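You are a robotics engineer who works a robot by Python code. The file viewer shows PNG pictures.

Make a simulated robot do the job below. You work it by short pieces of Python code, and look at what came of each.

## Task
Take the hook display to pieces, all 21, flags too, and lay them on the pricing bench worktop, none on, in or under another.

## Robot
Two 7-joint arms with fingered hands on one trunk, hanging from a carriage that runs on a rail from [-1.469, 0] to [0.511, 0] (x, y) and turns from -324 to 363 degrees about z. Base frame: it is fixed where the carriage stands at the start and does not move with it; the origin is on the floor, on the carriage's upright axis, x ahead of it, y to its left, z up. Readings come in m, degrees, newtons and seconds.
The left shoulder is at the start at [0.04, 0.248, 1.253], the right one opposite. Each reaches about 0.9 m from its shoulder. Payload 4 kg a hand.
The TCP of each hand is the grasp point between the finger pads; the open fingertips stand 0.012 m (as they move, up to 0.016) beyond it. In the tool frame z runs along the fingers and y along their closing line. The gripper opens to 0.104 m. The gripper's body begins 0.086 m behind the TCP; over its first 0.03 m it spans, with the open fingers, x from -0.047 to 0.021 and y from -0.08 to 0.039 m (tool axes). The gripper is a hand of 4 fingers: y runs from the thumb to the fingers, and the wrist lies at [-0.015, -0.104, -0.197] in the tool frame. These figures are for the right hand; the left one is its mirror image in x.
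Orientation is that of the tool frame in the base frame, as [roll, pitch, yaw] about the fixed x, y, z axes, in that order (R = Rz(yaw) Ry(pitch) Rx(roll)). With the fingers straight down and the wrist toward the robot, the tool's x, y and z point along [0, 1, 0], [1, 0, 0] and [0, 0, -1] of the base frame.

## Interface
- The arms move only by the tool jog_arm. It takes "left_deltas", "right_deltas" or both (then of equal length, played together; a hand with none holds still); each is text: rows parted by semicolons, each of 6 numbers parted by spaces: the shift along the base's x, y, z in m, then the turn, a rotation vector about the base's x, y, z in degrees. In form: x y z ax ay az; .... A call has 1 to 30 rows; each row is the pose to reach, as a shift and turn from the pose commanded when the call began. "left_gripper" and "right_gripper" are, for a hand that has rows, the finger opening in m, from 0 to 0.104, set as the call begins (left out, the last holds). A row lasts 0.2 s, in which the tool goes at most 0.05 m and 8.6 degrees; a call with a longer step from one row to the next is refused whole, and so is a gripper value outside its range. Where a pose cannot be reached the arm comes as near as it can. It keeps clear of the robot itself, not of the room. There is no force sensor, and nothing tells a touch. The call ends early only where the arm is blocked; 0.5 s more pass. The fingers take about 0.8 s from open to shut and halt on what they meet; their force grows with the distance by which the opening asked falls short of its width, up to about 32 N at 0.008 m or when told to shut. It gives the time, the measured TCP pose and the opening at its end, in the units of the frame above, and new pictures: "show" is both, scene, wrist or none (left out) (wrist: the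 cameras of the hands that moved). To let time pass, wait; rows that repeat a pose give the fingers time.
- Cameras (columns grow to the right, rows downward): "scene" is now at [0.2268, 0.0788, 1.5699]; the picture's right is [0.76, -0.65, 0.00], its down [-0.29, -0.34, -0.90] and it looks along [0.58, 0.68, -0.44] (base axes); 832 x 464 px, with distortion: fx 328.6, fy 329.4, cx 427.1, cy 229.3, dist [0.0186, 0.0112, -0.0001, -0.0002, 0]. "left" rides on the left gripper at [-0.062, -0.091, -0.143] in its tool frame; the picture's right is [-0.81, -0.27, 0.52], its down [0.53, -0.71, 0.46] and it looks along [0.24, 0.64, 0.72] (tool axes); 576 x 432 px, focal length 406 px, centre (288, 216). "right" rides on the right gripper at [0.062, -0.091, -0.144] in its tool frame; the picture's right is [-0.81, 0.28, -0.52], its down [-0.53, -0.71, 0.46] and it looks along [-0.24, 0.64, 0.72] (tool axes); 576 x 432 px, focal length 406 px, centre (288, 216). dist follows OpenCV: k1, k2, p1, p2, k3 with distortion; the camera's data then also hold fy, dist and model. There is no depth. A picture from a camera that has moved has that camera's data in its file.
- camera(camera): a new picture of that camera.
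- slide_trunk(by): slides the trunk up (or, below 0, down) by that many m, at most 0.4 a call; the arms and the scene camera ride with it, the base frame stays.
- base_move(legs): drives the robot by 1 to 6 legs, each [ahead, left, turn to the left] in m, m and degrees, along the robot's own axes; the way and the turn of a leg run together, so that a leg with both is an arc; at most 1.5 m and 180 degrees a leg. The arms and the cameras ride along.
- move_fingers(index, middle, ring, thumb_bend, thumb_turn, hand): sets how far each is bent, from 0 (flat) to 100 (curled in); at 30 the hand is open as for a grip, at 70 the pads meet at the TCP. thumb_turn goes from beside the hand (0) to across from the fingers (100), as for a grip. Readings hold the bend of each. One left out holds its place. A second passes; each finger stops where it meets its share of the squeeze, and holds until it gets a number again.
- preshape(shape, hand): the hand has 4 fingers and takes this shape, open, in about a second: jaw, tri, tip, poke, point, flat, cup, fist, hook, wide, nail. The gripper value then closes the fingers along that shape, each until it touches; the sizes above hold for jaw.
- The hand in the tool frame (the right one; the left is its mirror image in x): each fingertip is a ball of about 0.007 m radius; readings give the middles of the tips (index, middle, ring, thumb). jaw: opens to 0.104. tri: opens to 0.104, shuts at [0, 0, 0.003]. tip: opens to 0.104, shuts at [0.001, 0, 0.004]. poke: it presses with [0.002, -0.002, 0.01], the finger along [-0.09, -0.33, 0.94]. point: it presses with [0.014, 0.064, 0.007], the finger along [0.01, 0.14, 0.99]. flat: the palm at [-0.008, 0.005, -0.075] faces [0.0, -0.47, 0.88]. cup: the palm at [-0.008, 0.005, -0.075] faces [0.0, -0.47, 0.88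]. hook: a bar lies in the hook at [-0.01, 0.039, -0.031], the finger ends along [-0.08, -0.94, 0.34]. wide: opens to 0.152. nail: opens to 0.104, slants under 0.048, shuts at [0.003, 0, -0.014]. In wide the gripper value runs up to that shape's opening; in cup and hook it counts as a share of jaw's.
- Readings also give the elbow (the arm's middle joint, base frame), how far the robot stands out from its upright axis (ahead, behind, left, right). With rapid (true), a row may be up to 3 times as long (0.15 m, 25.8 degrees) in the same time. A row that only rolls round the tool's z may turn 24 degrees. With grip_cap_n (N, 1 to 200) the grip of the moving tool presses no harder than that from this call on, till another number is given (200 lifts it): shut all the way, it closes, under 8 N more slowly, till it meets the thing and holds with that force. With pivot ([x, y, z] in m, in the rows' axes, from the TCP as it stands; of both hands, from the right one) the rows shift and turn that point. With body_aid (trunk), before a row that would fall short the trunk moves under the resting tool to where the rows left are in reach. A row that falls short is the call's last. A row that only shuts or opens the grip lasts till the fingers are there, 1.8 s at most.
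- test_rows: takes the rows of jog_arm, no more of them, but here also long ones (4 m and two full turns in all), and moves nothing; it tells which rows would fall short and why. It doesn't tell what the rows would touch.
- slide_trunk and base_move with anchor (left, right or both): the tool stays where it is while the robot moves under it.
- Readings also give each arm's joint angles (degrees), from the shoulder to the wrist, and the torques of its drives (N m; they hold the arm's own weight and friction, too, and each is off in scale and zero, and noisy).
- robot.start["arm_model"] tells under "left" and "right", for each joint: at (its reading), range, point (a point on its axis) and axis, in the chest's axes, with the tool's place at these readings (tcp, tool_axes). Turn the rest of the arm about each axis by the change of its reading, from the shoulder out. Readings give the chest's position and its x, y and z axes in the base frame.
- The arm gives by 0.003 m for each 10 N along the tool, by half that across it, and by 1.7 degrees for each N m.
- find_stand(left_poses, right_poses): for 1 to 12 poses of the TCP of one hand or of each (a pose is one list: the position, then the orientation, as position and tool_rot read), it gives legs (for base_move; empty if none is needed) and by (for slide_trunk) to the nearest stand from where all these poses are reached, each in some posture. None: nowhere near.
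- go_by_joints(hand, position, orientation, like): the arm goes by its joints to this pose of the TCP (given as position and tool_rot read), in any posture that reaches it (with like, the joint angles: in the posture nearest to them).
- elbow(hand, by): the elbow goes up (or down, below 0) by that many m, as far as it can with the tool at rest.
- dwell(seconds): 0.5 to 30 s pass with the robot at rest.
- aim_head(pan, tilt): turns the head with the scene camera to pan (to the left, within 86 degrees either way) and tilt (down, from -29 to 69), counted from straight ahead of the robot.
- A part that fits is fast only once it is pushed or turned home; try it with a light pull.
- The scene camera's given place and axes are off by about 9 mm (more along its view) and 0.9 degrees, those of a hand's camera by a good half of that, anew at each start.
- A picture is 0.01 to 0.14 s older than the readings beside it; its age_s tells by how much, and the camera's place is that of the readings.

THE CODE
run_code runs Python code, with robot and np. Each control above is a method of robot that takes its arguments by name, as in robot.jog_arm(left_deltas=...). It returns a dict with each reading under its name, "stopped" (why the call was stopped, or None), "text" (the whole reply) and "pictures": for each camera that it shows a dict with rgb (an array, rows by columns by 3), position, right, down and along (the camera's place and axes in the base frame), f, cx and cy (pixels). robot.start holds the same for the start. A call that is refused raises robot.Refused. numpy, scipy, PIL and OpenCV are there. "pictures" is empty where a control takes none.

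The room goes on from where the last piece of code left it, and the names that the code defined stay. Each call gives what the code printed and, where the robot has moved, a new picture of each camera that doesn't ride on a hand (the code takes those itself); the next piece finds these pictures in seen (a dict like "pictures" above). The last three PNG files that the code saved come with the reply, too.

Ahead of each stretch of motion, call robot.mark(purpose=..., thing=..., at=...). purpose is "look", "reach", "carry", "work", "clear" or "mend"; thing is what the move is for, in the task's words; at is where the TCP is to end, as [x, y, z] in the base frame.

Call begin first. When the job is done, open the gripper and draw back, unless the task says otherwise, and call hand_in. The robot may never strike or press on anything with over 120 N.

Request:
begin()

```text
The code runs in /workdir/runs/start0.
t: 0.0
left_position: [0.3843, 0.4722, 1.2167]
left_tool_rot: [180.0, 0.0, 89.9]
left_gripper_width: 0.1033
left_shape: jaw
left_bend: [30.0, 30.0, 30.0, 30.0, 97.0]
left_fingertips: [[-0.0058, 0.0589, 0.0025], [0.0109, 0.0588, 0.0033], [0.0278, 0.0596, 0.0007], [-0.0007, -0.0595, 0.002]]
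left_joint angles: [-20.7, 72.1, 60.6, 123.7, 83.0, -96.6, 17.8]
left_joint torques: [4.6, 12.94, 7.23, -0.25, -0.2, 0.52, 0.07]
left_elbow: [0.0297, 0.5644, 1.1793]
right_position: [0.5301, 0.0198, 1.2836]
right_tool_rot: [180.0, 0.0, 90.0]
right_gripper_width: 0.1033
right_shape: jaw
right_bend: [30.0, 30.0, 30.0, 30.0, 97.0]
right_fingertips: [[0.0066, 0.0585, 0.0028], [-0.011, 0.0594, 0.0042], [-0.0276, 0.0591, -0.0003], [-0.0003, -0.0593, 0.0021]]
right_joint angles: [114.7, 18.3, -83.1, 92.0, -101.6, 93.3, -107.4]
right_joint torques: [15.44, 1.74, 8.23, -5.15, -0.55, -0.13, 0.34]
right_elbow: [0.3286, -0.3225, 1.3862]
trunk travel left (down, up): [-0.375, 0.388]
robot x, y, heading: [-0.0015, -0.0019, 0.1]
stands out: [0.606, 0.094, 0.634, 0.387]
chest position: [-0.0004, 0.0003, 1.252]
chest axes: [[1.0, 0.0, 0.0], [0.0, 1.0, 0.0], [0.0, 0.0, 1.0]]
head pan, tilt: [49.7, 26.2]
at 0 s; pictures: scene
```

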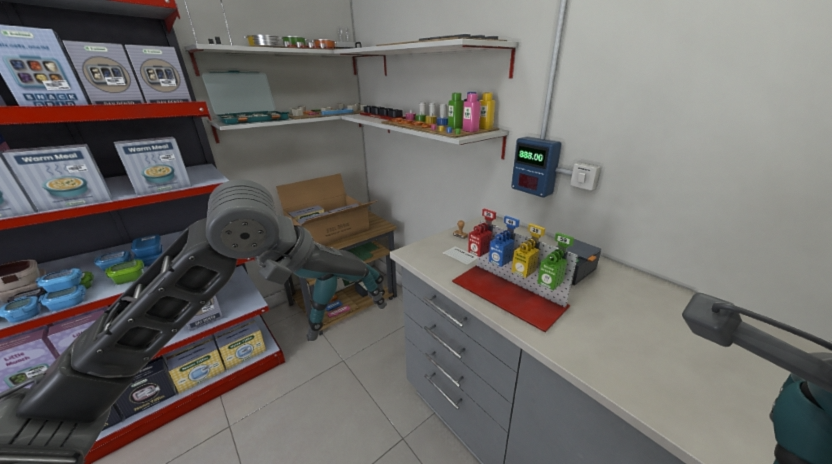

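```python
from PIL import Image
import json
print(robot.start.keys())
print(robot.start['text'] if 'text' in robot.start else '')
print(robot.start['arm_model'])
p=robot.start['pictures']['scene']
print({k:v for k,v in p.items() if k!='rgb'})
im=Image.fromarray(p['rgb'])
im.crop((420,180,640,350)).resize((1320,1020),Image.LANCZOS).save('a.png')
```

```text
dict_keys(['stopped', 'text', 't', 'left_position', 'left_tool_rot', 'left_gripper_width', 'left_shape', 'left_bend', 'left_fingertips', 'left_joint angles', 'left_joint torques', 'left_elbow', 'right_position', 'right_tool_rot', 'right_gripper_width', 'right_shape', 'right_bend', 'right_fingertips', 'right_joint angles', 'right_joint torques', 'right_elbow', 'trunk travel left (down, up)', 'robot x, y, heading', 'stands out', 'chest position', 'chest axes', 'head pan, tilt', 'pictures', 'arm_model'])
t: 0.0
left_position: [0.3843, 0.4722, 1.2167]
left_tool_rot: [180.0, 0.0, 89.9]
left_gripper_width: 0.1033
left_shape: jaw
left_bend: [30.0, 30.0, 30.0, 30.0, 97.0]
left_fingertips: [[-0.0058, 0.0589, 0.0025], [0.0109, 0.0588, 0.0033], [0.0278, 0.0596, 0.0007], [-0.0007, -0.0595, 0.002]]
left_joint angles: [-20.7, 72.1, 60.6, 123.7, 83.0, -96.6, 17.8]
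left_joint torques: [4.6, 12.94, 7.23, -0.25, -0.2, 0.52, 0.07]
left_elbow: [0.0297, 0.5644, 1.1793]
right_position: [0.5301, 0.0198, 1.2836]
right_tool_rot: [180.0, 0.0, 90.0]
right_gripper_width: 0.1033
right_shape: jaw
right_bend: [30.0, 30.0, 30.0, 30.0, 97.0]
right_fingertips: [[0.0066, 0.0585, 0.0028], [-0.011, 0.0594, 0.0042], [-0.0276, 0.0591, -0.0003], [-0.0003, -0.0593, 0.0021]]
right_joint angles: [114.7, 18.3, -83.1, 92.0, -101.6, 93.3, -107.4]
right_joint torques: [15.44, 1.74, 8.23, -5.15, -0.55, -0.13, 0.34]
right_elbow: [0.3286, -0.3225, 1.3862]
trunk travel left (down, up): [-0.375, 0.388]
robot x, y, heading: [-0.0015, -0.0019, 0.1]
stands out: [0.606, 0.094, 0.634, 0.387]
chest position: [-0.0004, 0.0003, 1.252]
chest axes: [[1.0, 0.0, 0.0], [0.0, 1.0, 0.0], [0.0, 0.0, 1.0]]
head pan, tilt: [49.7, 26.2]
{'left': {'at': [-20.67, 72.07, 60.55, 123.7, 82.98, -96.56, 17.81], 'range': [[-66.0, 170.0], [-23.0, 147.0], [-147.0, 147.0], [2.0, 144.0], [-164.0, 164.0], [-115.0, 115.0], [-172.0, 172.0]], 'point': [[0.04, 0.1765, 0.0], [0.04, 0.2483, 0.0], [0.0294, 0.3409, -0.028], [0.0279, 0.5652, -0.0749], [0.1151, 0.5599, 0.0022], [0.2792, 0.487, 0.1601], [0.3123, 0.487, 0.1162]], 'axis': [[0.0, -1.0, 0.0], [0.9356, 0.0, -0.353], [0.1087, -0.9514, 0.288], [0.6497, -0.1513, -0.745], [-0.6863, 0.3048, -0.6604], [-0.2451, -0.9518, -0.1845], [-0.6019, 0.0002, 0.7986]], 'slides': [False, False, False, False, False, False, False], 'tcp': [0.3836, 0.472, -0.0371], 'tool_axes': [[0.0009, 1.0, 0.0004], [1.0, -0.0009, 0.0001], [0.0001, 0.0004, -1.0]]}, 'right': {'at': [114.7, 18.33, -83.11, 91.95, -101.58, 93.28, -107.4], 'range': [[-66.0, 170.0], [-23.0, 147.0], [-147.0, 147.0], [2.0, 144.0], [-164.0, 164.0], [-115.0, 115.0], [-172.0, 172.0]], 'point': [[0.04, -0.1765,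 0.0], [0.04, -0.2483, 0.0], [0.1239, -0.2789, 0.0386], [0.327, -0.3213, 0.1361], [0.3767, -0.2229, 0.1739], [0.4255, 0.0048, 0.2279], [0.4586, 0.0048, 0.184]], 'axis': [[0.0, -1.0, 0.0], [0.4178, 0.0, -0.9085], [0.8624, -0.3145, 0.3966], [-0.4491, -0.1138, 0.8862], [0.204, 0.9526, 0.2257], [-0.762, 0.2993, -0.5742], [0.6019, 0.0003, -0.7986]], 'slides': [False, False, False, False, False, False, False], 'tcp': [0.53, 0.0199, 0.0306], 'tool_axes': [[0.0, 1.0, 0.0004], [1.0, 0.0, 0.0001], [0.0001, 0.0004, -1.0]]}}
{'position': array([0.2268, 0.0788, 1.5699]), 'right': array([ 0.7625, -0.647 ,  0.    ]), 'down': array([-0.286, -0.337, -0.897]), 'along': array([ 0.5803,  0.684 , -0.442 ]), 'f': 328.6, 'cx': 427.1, 'cy': 229.3, 'fy': 329.4, 'dist': array([ 0.0186,  0.0112, -0.0001, -0.0002,  0.    ]), 'model': 'radial', 'age_s': 0.042}
at 0 s; pictures: a.png
```

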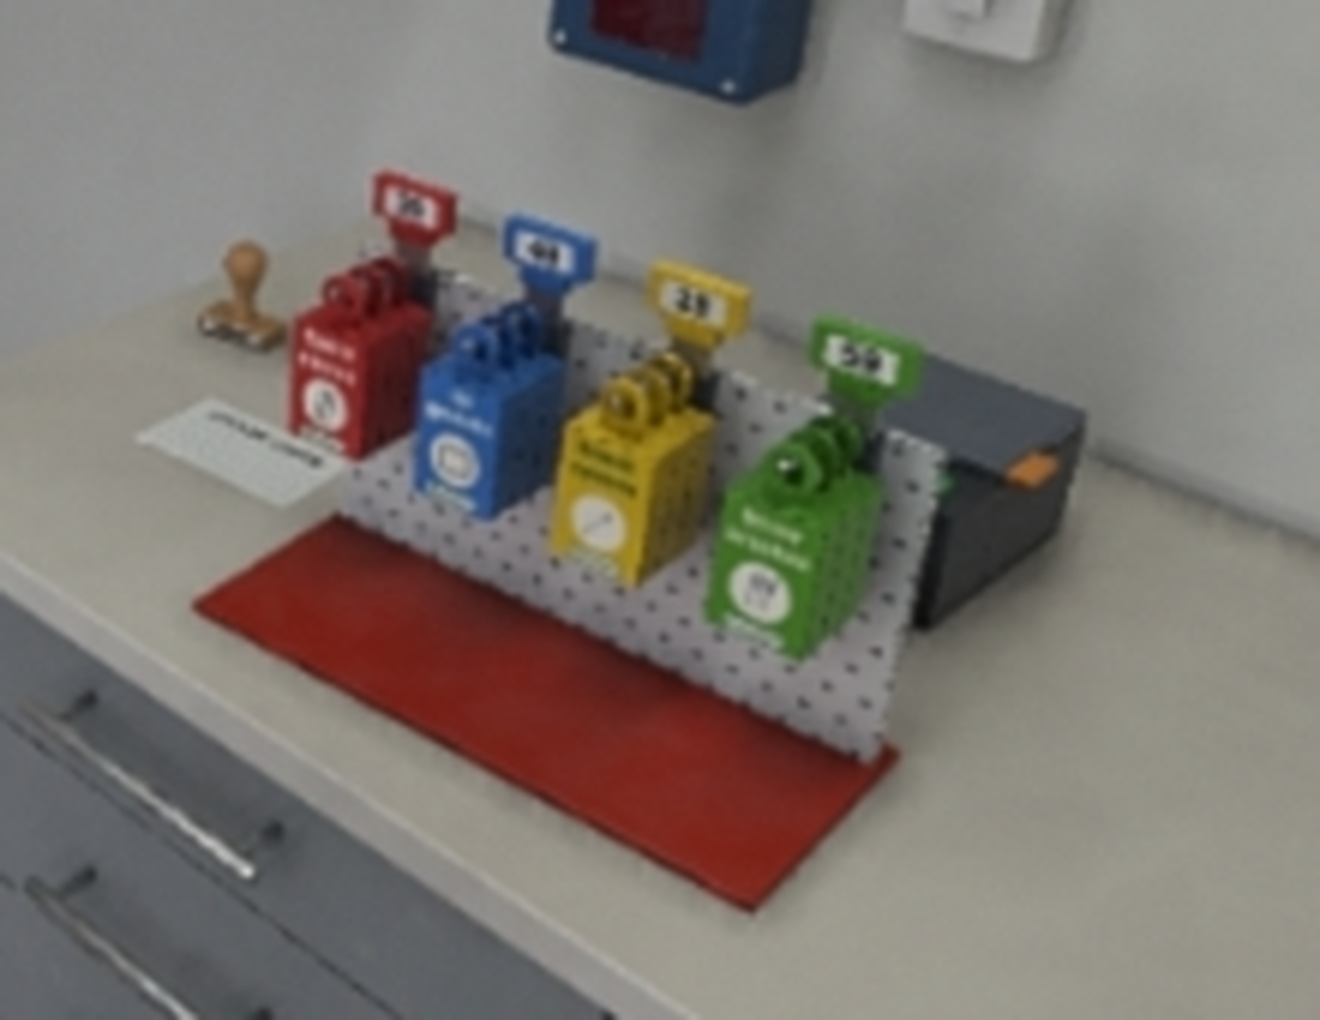

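```python
import cv2, pickle
from scipy.spatial.transform import Rotation as Rot
def ray(p,u,v):
    if 'dist' in p and p['dist'] is not None:
        K=np.array([[p['f'],0,p['cx']],[0,p.get('fy',p['f']),p['cy']],[0,0,1]])
        x,y=cv2.undistortPoints(np.array([[[u,v]]],float),K,np.array(p['dist'],float))[0,0]
    else:
        x=(u-p['cx'])/p['f']; y=(v-p['cy'])/p['f']
    d=x*np.array(p['right'])+y*np.array(p['down'])+np.array(p['along'])
    return np.array(p['position']),d/np.linalg.norm(d)
def onz(p,u,v,z):
    o,d=ray(p,u,v); return o+d*(z-o[2])/d[2]
def proj(p,X):
    X=np.atleast_2d(np.array(X,float))-np.array(p['position'])
    c=np.stack([X@p['right'],X@p['down'],X@p['along']],1)
    x=c[:,0]/c[:,2]; y=c[:,1]/c[:,2]
    if 'dist' in p and p['dist'] is not None:
        k1,k2,p1,p2,k3=p['dist']; r2=x*x+y*y; f=1+k1*r2+k2*r2*r2+k3*r2**3
        x,y=x*f+2*p1*x*y+p2*(r2+2*x*x), y*f+p1*(r2+2*y*y)+2*p2*x*y
    return np.stack([p['cx']+p['f']*x,p['cy']+p.get('fy',p['f'])*y],1)
def tri(obs):
    A=np.zeros((3,3));b=np.zeros(3);rs=[]
    for p,u,v in obs:
        o,d=ray(p,u,v);M=np.eye(3)-np.outer(d,d);A+=M;b+=M@o;rs.append((o,M))
    X=np.linalg.solve(A,b)
    return X,[round(float(np.linalg.norm(M@(X-o))),4) for o,M in rs]
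np.set_printoptions(precision=4,suppress=True,linewidth=150)
P={}
P['s0']=robot.start['pictures']['scene']
p=P['s0']
for nm,(u,v) in dict(bl=(452.5,281),br=(545.5,331.5),rb=(570,306),corner=(390,253),edge=(700,463)).items():
    print(nm,onz(p,u,v,0.9),onz(p,u,v,0.85))
print('floor',onz(p,406,378,0),onz(p,481,463,0))
robot.mark(purpose='look',thing='pricing bench worktop',at=[0.5301,0.0198,1.2836])
r=robot.aim_head(pan=0,tilt=40)
P['s1']=r['pictures']['scene']
print({k:v for k,v in P['s1'].items() if k!='rgb'})
```

```text
bl [0.9101 0.7469 0.9   ] [0.9611 0.7968 0.85  ]
br [0.94   0.4028 0.9   ] [0.9932 0.427  0.85  ]
rb [1.0969 0.4147 0.9   ] [1.1618 0.4398 0.85  ]
corner [0.8533 1.0479 0.9   ] [0.9    1.1203 0.85  ]
edge [0.8581 0.0364 0.9   ] [0.9052 0.0333 0.85  ]
floor [0.9753 1.1446 0.    ] [0.9651 0.5816 0.    ]
{'position': array([0.2548, 0.0002, 1.546 ]), 'right': array([ 0.0011, -1.    ,  0.    ]), 'down': array([-0.6432, -0.0007, -0.7657]), 'along': array([ 0.7657,  0.0008, -0.6432]), 'f': 328.6, 'cx': 427.1, 'cy': 229.3, 'fy': 329.4, 'dist': array([ 0.0186,  0.0112, -0.0001, -0.0002,  0.    ]), 'model': 'radial', 'age_s': 0.017}
at 2 s; pictures: scene
```

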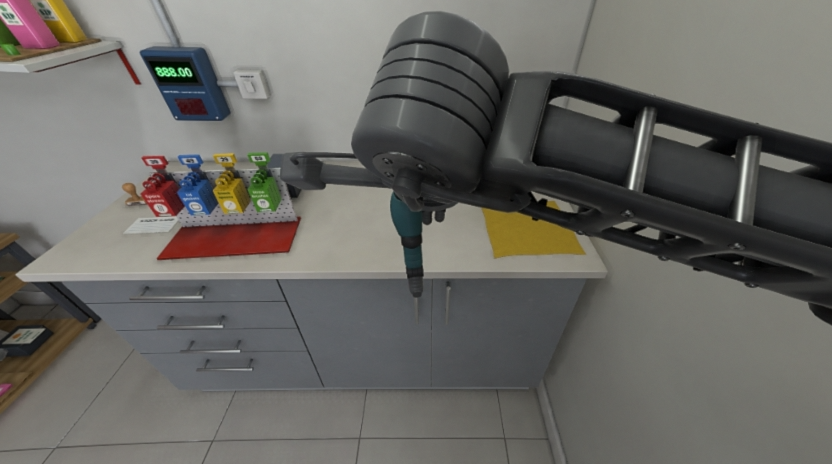

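```python
def cam(name,key=None):
    r=robot.camera(camera=name); p=r['pictures'][name]
    if key: P[key]=p
    return p
def save(p,fn,box=None,s=2):
    im=Image.fromarray(p['rgb'])
    if box: im=im.crop(box)
    im.resize((int(im.width*s),int(im.height*s)),Image.LANCZOS).save(fn)
save(cam('left','l0'),'a.png');save(cam('right','r0'),'b.png')
save(P['s1'],'c.png',(100,130,340,290),5)
print({k:v for k,v in P['l0'].items() if k!='rgb'})
print(tri([(P['s0'],545.5,331.5),(P['s1'],289,251)]))
print(tri([(P['s0'],452.5,281),(P['s1'],157,259)]))
print(tri([(P['s0'],390,253),(P['s1'],17,274)]))
```

```text
{'position': array([0.2929, 0.4119, 1.3576]), 'right': array([-0.2754, -0.8105, -0.517 ]), 'down': array([-0.7123,  0.5331, -0.4565]), 'along': array([ 0.6456,  0.2426, -0.7241]), 'f': 405.6, 'cx': 288.0, 'cy': 216.0, 'age_s': 0.034}
(array([0.997 , 0.4295, 0.8403]), [0.0045, 0.0045])
(array([0.9306, 0.7694, 0.8734]), [0.0046, 0.0046])
(array([0.893 , 1.1117, 0.854 ]), [0.0024, 0.0024])
at 2 s; pictures: a.png, b.png, c.png
```

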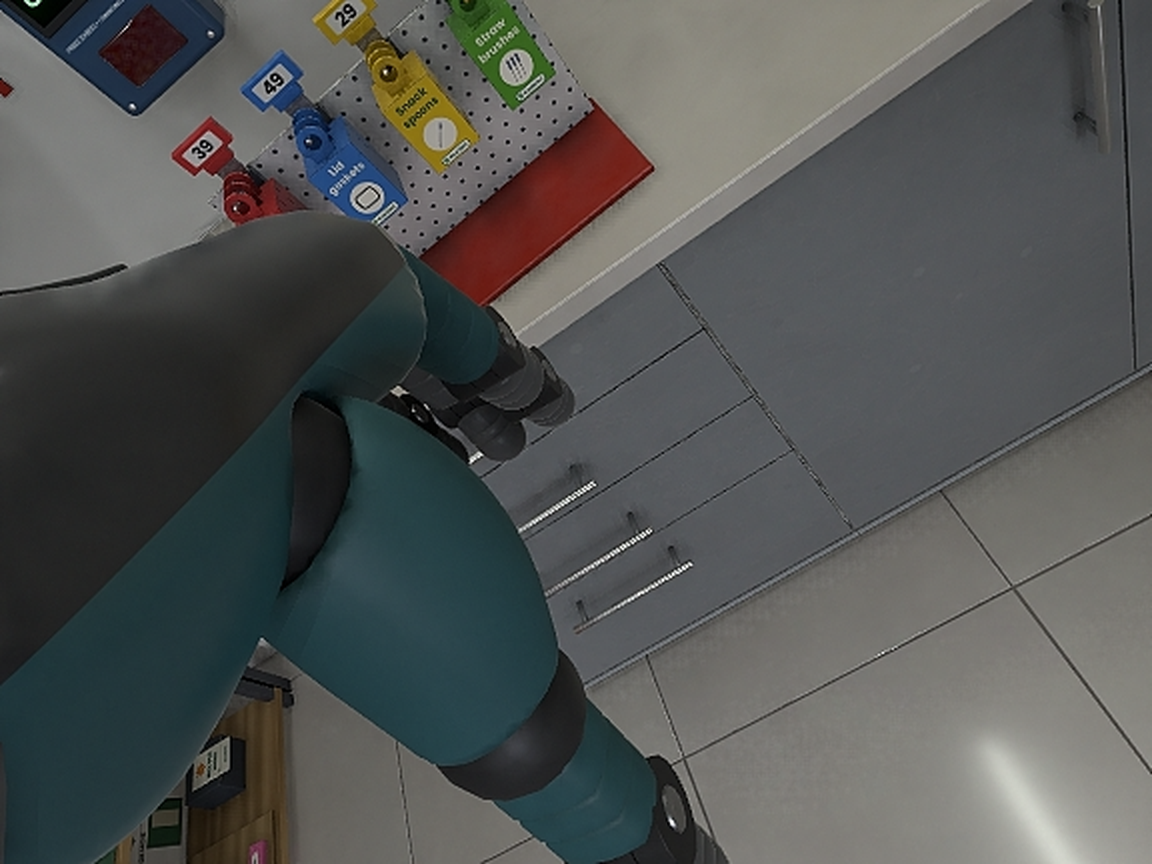

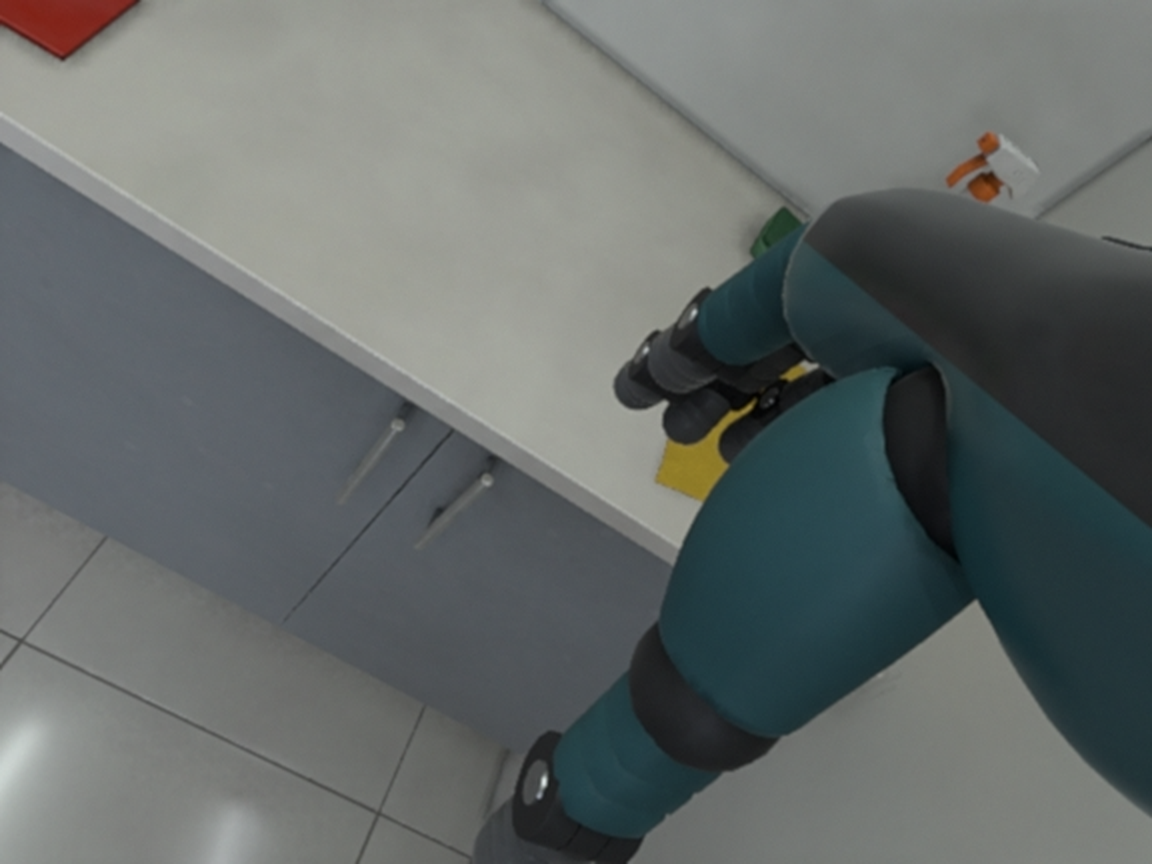

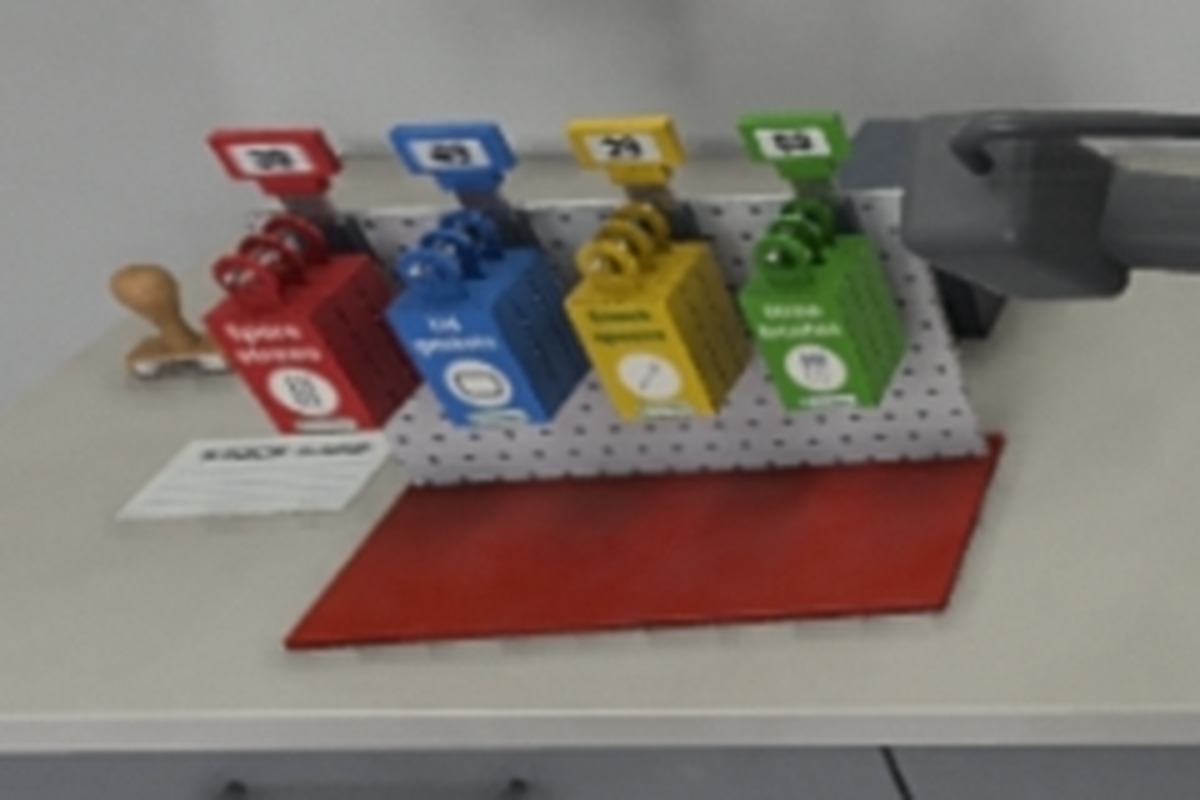

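```python
print('fr corner',tri([(P['s0'],545.5,331.3),(P['s1'],289,251.5),(P['l0'],327,84),(P['r0'],31.5,29)]))
print('fr corner hands',tri([(P['l0'],327,84),(P['r0'],31.5,29)]))
print('br corner',tri([(P['s0'],570,305.5),(P['s1'],301,217),(P['l0'],296.5,49.5)]))
print('red flag',tri([(P['s0'],420+410/6,180+208/6),(P['s1'],100+268/5,130+158/5),(P['l0'],101.5,74.5)]))
print('blue flag',tri([(P['s0'],420+545/6,180+251/6),(P['s1'],100+450/5,130+154/5),(P['l0'],136,41.5)]))
print('yel flag',tri([(P['s0'],420+695/6,180+301/6),(P['s1'],100+622/5,130+146/5),(P['l0'],172.5,8)]))
print('yel hook tip',tri([(P['s0'],420+620/6,180+402/6),(P['s1'],100+600/5,130+264/5),(P['l0'],194,36)]))
print('yel pack br',tri([(P['s0'],420+635/6,180+590/6),(P['s1'],100+712/5,130+416/5),(P['l0'],238,70)]))
print('gr pack bl',tri([(P['s0'],420+706/6,180+618/6),(P['s1'],100+790/5,130+410/5),(P['l0'],256.5,54.5)]))

AM=robot.start['arm_model']
def fk(hand,q,full=False):
    m=AM[hand]; R=np.eye(3); t=np.zeros(3); pts=[]; axs=[]
    for i in range(7):
        a=np.array(m['axis'][i]);a=a/np.linalg.norm(a); p=np.array(m['point'][i])
        pts.append(R@p+t); axs.append(R@a)
        Ri=Rot.from_rotvec(a*np.radians(q[i]-m['at'][i])).as_matrix()
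        t=t+R@(p-Ri@p); R=R@Ri
    pos=R@np.array(m['tcp'])+t
    T=R@np.array(m['tool_axes']).T
    return (pos,T,np.array(pts),np.array(axs)) if full else (pos,T)
print(fk('left',robot.start['left_joint angles'],True))
```

```text
fr corner (array([0.9502, 0.4075, 0.8825]), [0.0065, 0.0061, 0.0068, 0.0065])
fr corner hands (array([0.9444, 0.4075, 0.8861]), [0.0062, 0.0062])
br corner (array([1.1162, 0.4199, 0.8786]), [0.0077, 0.0034, 0.0044])
red flag (array([1.0577, 0.7334, 1.1117]), [0.0032, 0.004, 0.0008])
blue flag (array([1.0647, 0.6438, 1.1126]), [0.0045, 0.0052, 0.0007])
yel flag (array([1.0726, 0.5556, 1.1128]), [0.0047, 0.0041, 0.0008])
yel hook tip (array([1.0028, 0.5471, 1.0812]), [0.0057, 0.0039, 0.0019])
yel pack br (array([1.0065, 0.5268, 0.9793]), [0.0044, 0.0044, 0.0001])
gr pack bl (array([1.006 , 0.4832, 0.9831]), [0.0065, 0.0042, 0.0024])
(array([ 0.3834,  0.472 , -0.0369]), array([[ 0.0011,  1.    , -0.0004],
       [ 1.    , -0.0011,  0.001 ],
       [ 0.001 , -0.0004, -1.    ]]), array([[ 0.04  ,  0.1765,  0.    ],
       [ 0.04  ,  0.2483,  0.    ],
       [ 0.0294,  0.3409, -0.0279],
       [ 0.0279,  0.5652, -0.0747],
       [ 0.1151,  0.5599,  0.0024],
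       [ 0.2791,  0.4869,  0.1603],
       [ 0.3122,  0.4869,  0.1164]]), array([[ 0.    , -1.    ,  0.    ],
       [ 0.9354,  0.    , -0.3535],
       [ 0.1087, -0.9516,  0.2875],
       [ 0.6499, -0.1508, -0.7449],
       [-0.6861,  0.3051, -0.6604],
       [-0.2452, -0.9517, -0.1849],
       [-0.6015, -0.0002,  0.7989]]))
at 2 s; pictures: none, as the robot has not moved
```

```python
from scipy.optimize import least_squares
def Rz(a): return Rot.from_euler('z',a,degrees=True).as_matrix()
def Ry(a): return Rot.from_euler('y',a,degrees=True).as_matrix()
def Rx(a): return Rot.from_euler('x',a,degrees=True).as_matrix()
H0=np.array([[0,0,1],[0,1,0],[-1,0,0]],float)  # left hand: z ahead, y left, x down
def LR(yaw,pitch,roll=0): return Rz(yaw)@Ry(pitch)@Rx(roll)@H0
def ik(hand,pos,T,q0,cx,head=0,cz=1.252,w=0.01):
    Rc=Rz(head); pc=Rc.T@(np.array(pos)-np.array([cx,0,cz])); Tc=Rc.T@T
    rg=np.array(AM[hand]['range']); mid=rg.mean(1); hf=(rg[:,1]-rg[:,0])/2
    def f(q):
        p,R=fk(hand,q)
        return np.r_[(p-pc)*10,Rot.from_matrix(R@Tc.T).as_rotvec()*2,w*((q-mid)/hf)**3*3, (q-q0)*1e-4]
    s=least_squares(f,np.clip(q0,rg[:,0]+1,rg[:,1]-1),bounds=(rg[:,0],rg[:,1]),max_nfev=60)
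    p,R,pts,_=fk(hand,s.x,True)
    return s.x,np.linalg.norm(p-pc),np.degrees(Rot.from_matrix(R@Tc.T).magnitude()),min((s.x-rg[:,0]).min(),(rg[:,1]-s.x).min()),Rc@pts[3]+np.array([cx,0,cz])
q0=np.array(robot.start['left_joint angles'])
poses=[('g pack',[1.0,0.46,1.02],LR(4.7,10)),('g pre',[0.93,0.455,1.02],LR(4.7,10)),('r pack',[1.05,0.73,1.02],LR(4.7,10)),
('pl near',[0.96,0.3,0.885],LR(-45,100)),('pl far',[1.25,0.3,0.885],LR(-45,100)),('pl far r',[1.25,0.0,0.885],LR(-60,100)),('pl near r',[0.96,0.0,0.885],LR(-60,100)),
('flag r top',[1.06,0.733,1.12],LR(4.7,90)),('flag r 45',[1.06,0.733,1.12],LR(4.7,45)),('flag r down',[1.06,0.733,1.12],LR(-85,90))]
for cx in (0.40,0.5):
  for cz in (1.252,):
    print(cx,cz)
    for n,p_,T in poses:
        q,e,ea,mg,el=ik('left',p_,T,q0,cx,0,cz)
        print(' ',n,q.round(0),round(e,4),round(ea,1),round(mg),el.round(2))
```

```text
0.4 1.252
  g pack [  2.   6.  11. 110. -45. -45. 130.] 0.0 0.0 29 [0.48 0.29 0.93]
  g pre [-10.   5.  12. 123. -43. -45. 129.] 0.0 0.0 21 [0.41 0.28 0.93]
  r pack [ 35.  13.  49.  68.   8. -20.  57.] 0.0 0.0 36 [0.63 0.34 1.01]
  pl near [ 50.  44. -64.  98.  25. -99.  86.] 0.0 0.0 16 [0.64 0.45 1.1 ]
  pl far [ 74.   3. -70.  11.  27. -52.  65.] 0.0508 12.4 9 [0.76 0.24 1.17]
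  pl far r [-66. 147.  45.  94.  55. -32. 109.] 0.2599 35.7 0 [0.71 0.41 1.35]
  pl near r [-66. 147.  47. 116.  58. -51. 120.] 0.1286 27.3 0 [0.71 0.41 1.35]
  flag r top [-66. 146.   1.  29. 129. -61.  77.] 0.0266 7.6 0 [0.7  0.43 1.33]
  flag r 45 [-51. 120.  24.  65.  64. -39. 134.] 0.0 0.0 15 [0.59 0.52 1.34]
  flag r down [-66. 131.  21.  26. 164. -49. -39.] 0.0201 5.7 0 [0.65 0.49 1.32]
0.5 1.252
  g pack [-15.   3.  15. 127. -41. -44. 129.] 0.0 0.0 17 [0.48 0.28 0.93]
  g pre [-29.  -0.  17. 137. -41. -40. 131.] 0.0001 0.0 7 [0.41 0.26 0.95]
  r pack [ 15.  14.  48.  88.  15. -27.  67.] 0.0 0.0 37 [0.64 0.35 0.96]
  pl near [  46.   55.  -69.  118.   27. -104.   97.] 0.0 0.0 11 [0.7  0.5  1.12]
  pl far [ 66.   7. -48.  26.   8. -73.  62.] 0.0001 0.0 24 [0.85 0.26 1.14]
  pl far r [-66. 147.  46. 100.  56. -38. 111.] 0.2035 32.8 0 [0.81 0.41 1.35]
  pl near r [-66. 147.  48. 126.  58. -58. 127.] 0.1086 25.6 0 [0.81 0.41 1.35]
  flag r top [-54. 129.  26.  48.  92. -74.  84.] 0.0001 0.0 12 [0.73 0.49 1.35]
  flag r 45 [ 18.  54.  19.  88.  16. -74.  91.] 0.0 0.0 41 [0.62 0.52 1.08]
  flag r down [-50. 112.  35.  46. 129. -54. -30.] 0.0001 0.0 16 [0.66 0.54 1.32]
at 2 s; pictures: none, as the robot has not moved
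```

```python
robot.mark(purpose='reach',thing='hook display',at=[0.864,0.472,1.217])
r=robot.base_move(legs=[[0.48,0,0]])
print(r['text']); P['s2']=r['pictures']['scene']
robot.mark(purpose='look',thing='hook display',at=[0.864,0.472,1.217])
r=robot.aim_head(pan=35,tilt=48); P['s3']=r['pictures']['scene']; last=r
save(cam('left','l1'),'a.png');save(cam('right','r1'),'b.png');save(P['s2'],'c.png',None,1.5)
```

```text
t: 4.8
left_position: [0.8632, 0.4695, 1.2164]
left_tool_rot: [179.9, 0.0, 89.7]
left_gripper_width: 0.1033
left_shape: jaw
left_bend: [30.0, 30.0, 30.0, 30.0, 97.0]
left_fingertips: [[-0.0058, 0.0589, 0.0025], [0.0109, 0.0588, 0.0033], [0.0278, 0.0596, 0.0007], [-0.0007, -0.0595, 0.002]]
left_joint angles: [-20.7, 72.1, 60.6, 123.7, 83.0, -96.6, 17.8]
left_joint torques: [5.34, 12.74, 7.03, -0.24, -0.18, 0.61, 0.06]
left_elbow: [0.5062, 0.5644, 1.1793]
right_position: [1.0079, 0.0157, 1.283]
right_tool_rot: [-180.0, 0.0, 89.7]
right_gripper_width: 0.1033
right_shape: jaw
right_bend: [30.0, 30.0, 30.0, 30.0, 97.0]
right_fingertips: [[0.0066, 0.0585, 0.0028], [-0.011, 0.0594, 0.0042], [-0.0276, 0.0591, -0.0003], [-0.0003, -0.0593, 0.0021]]
right_joint angles: [114.7, 18.3, -83.1, 92.0, -101.6, 93.3, -107.4]
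right_joint torques: [15.3, 2.07, 8.39, -5.14, -0.53, -0.13, 0.35]
right_elbow: [0.8002, -0.323, 1.3902]
trunk travel left (down, up): [-0.375, 0.388]
robot x, y, heading: [0.4781, -0.0031, -0.1]
stands out: [0.606, 0.094, 0.633, 0.388]
chest position: [0.4784, -0.0008, 1.2532]
chest axes: [[1.0, -0.006, 0.0], [0.006, 1.0, -0.0003], [0.0, 0.0003, 1.0]]
head pan, tilt: [0.1, 40.0]
at 6 s; pictures: scene, a.png, b.png, c.png
```

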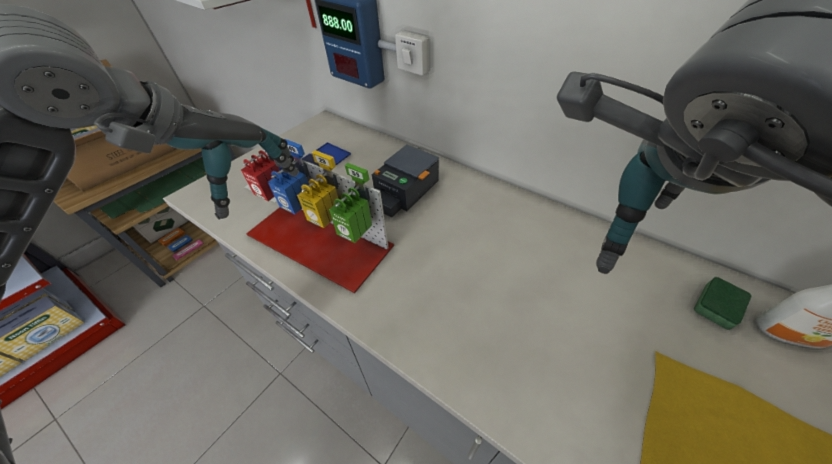

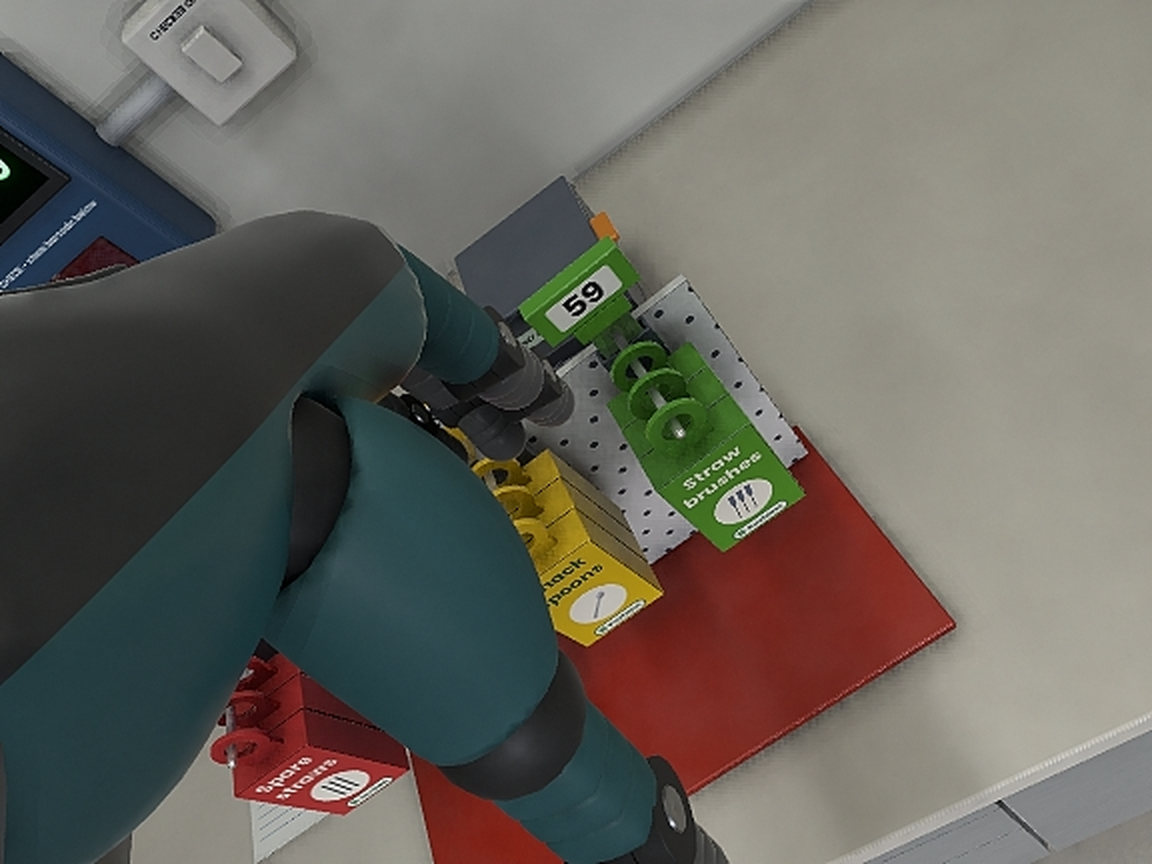

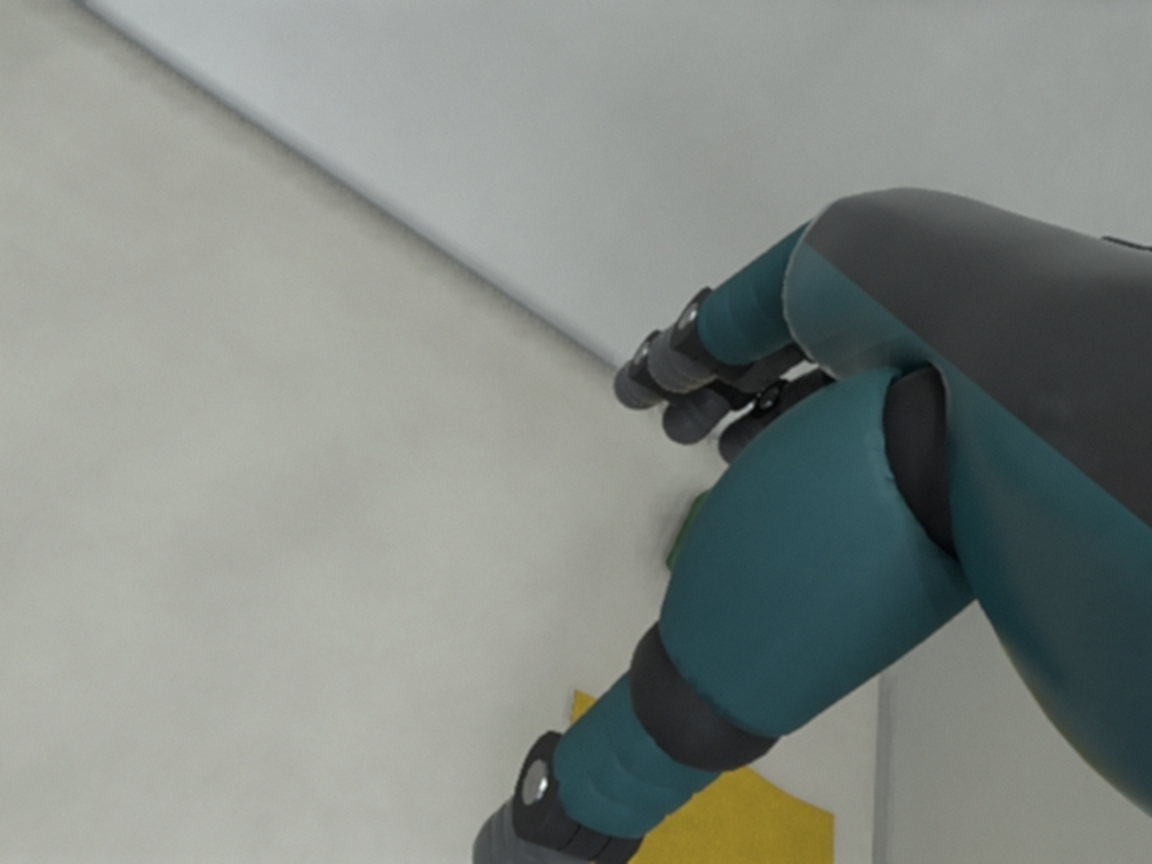

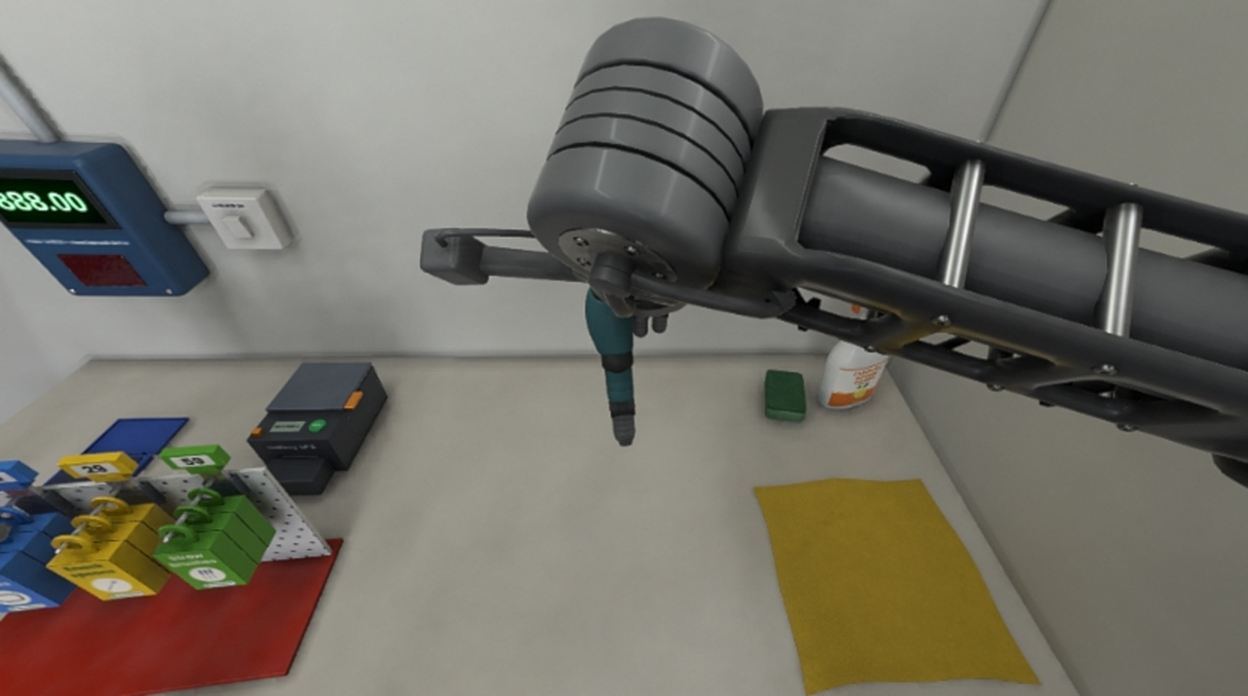

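```python
def avg(name,key,n=6):
    ps=[cam(name) for _ in range(n)]
    p=dict(ps[-1]); p['rgb']=np.mean([q['rgb'].astype(float) for q in ps],0).round().astype(np.uint8); P[key]=p; return p
avg('left','l1'); avg('scene','s3')
save(P['l1'],'a.png',(240,100,420,290),6)
save(P['s3'],'b.png',(235,130,415,300),6)
save(P['s2'],'c.png',(0,280,240,420),5)
print(cam('left')['rgb'].astype(int).__sub__(cam('left')['rgb']).std())
```

```text
1.402644737524914
at 6 s; pictures: a.png, b.png, c.png
```

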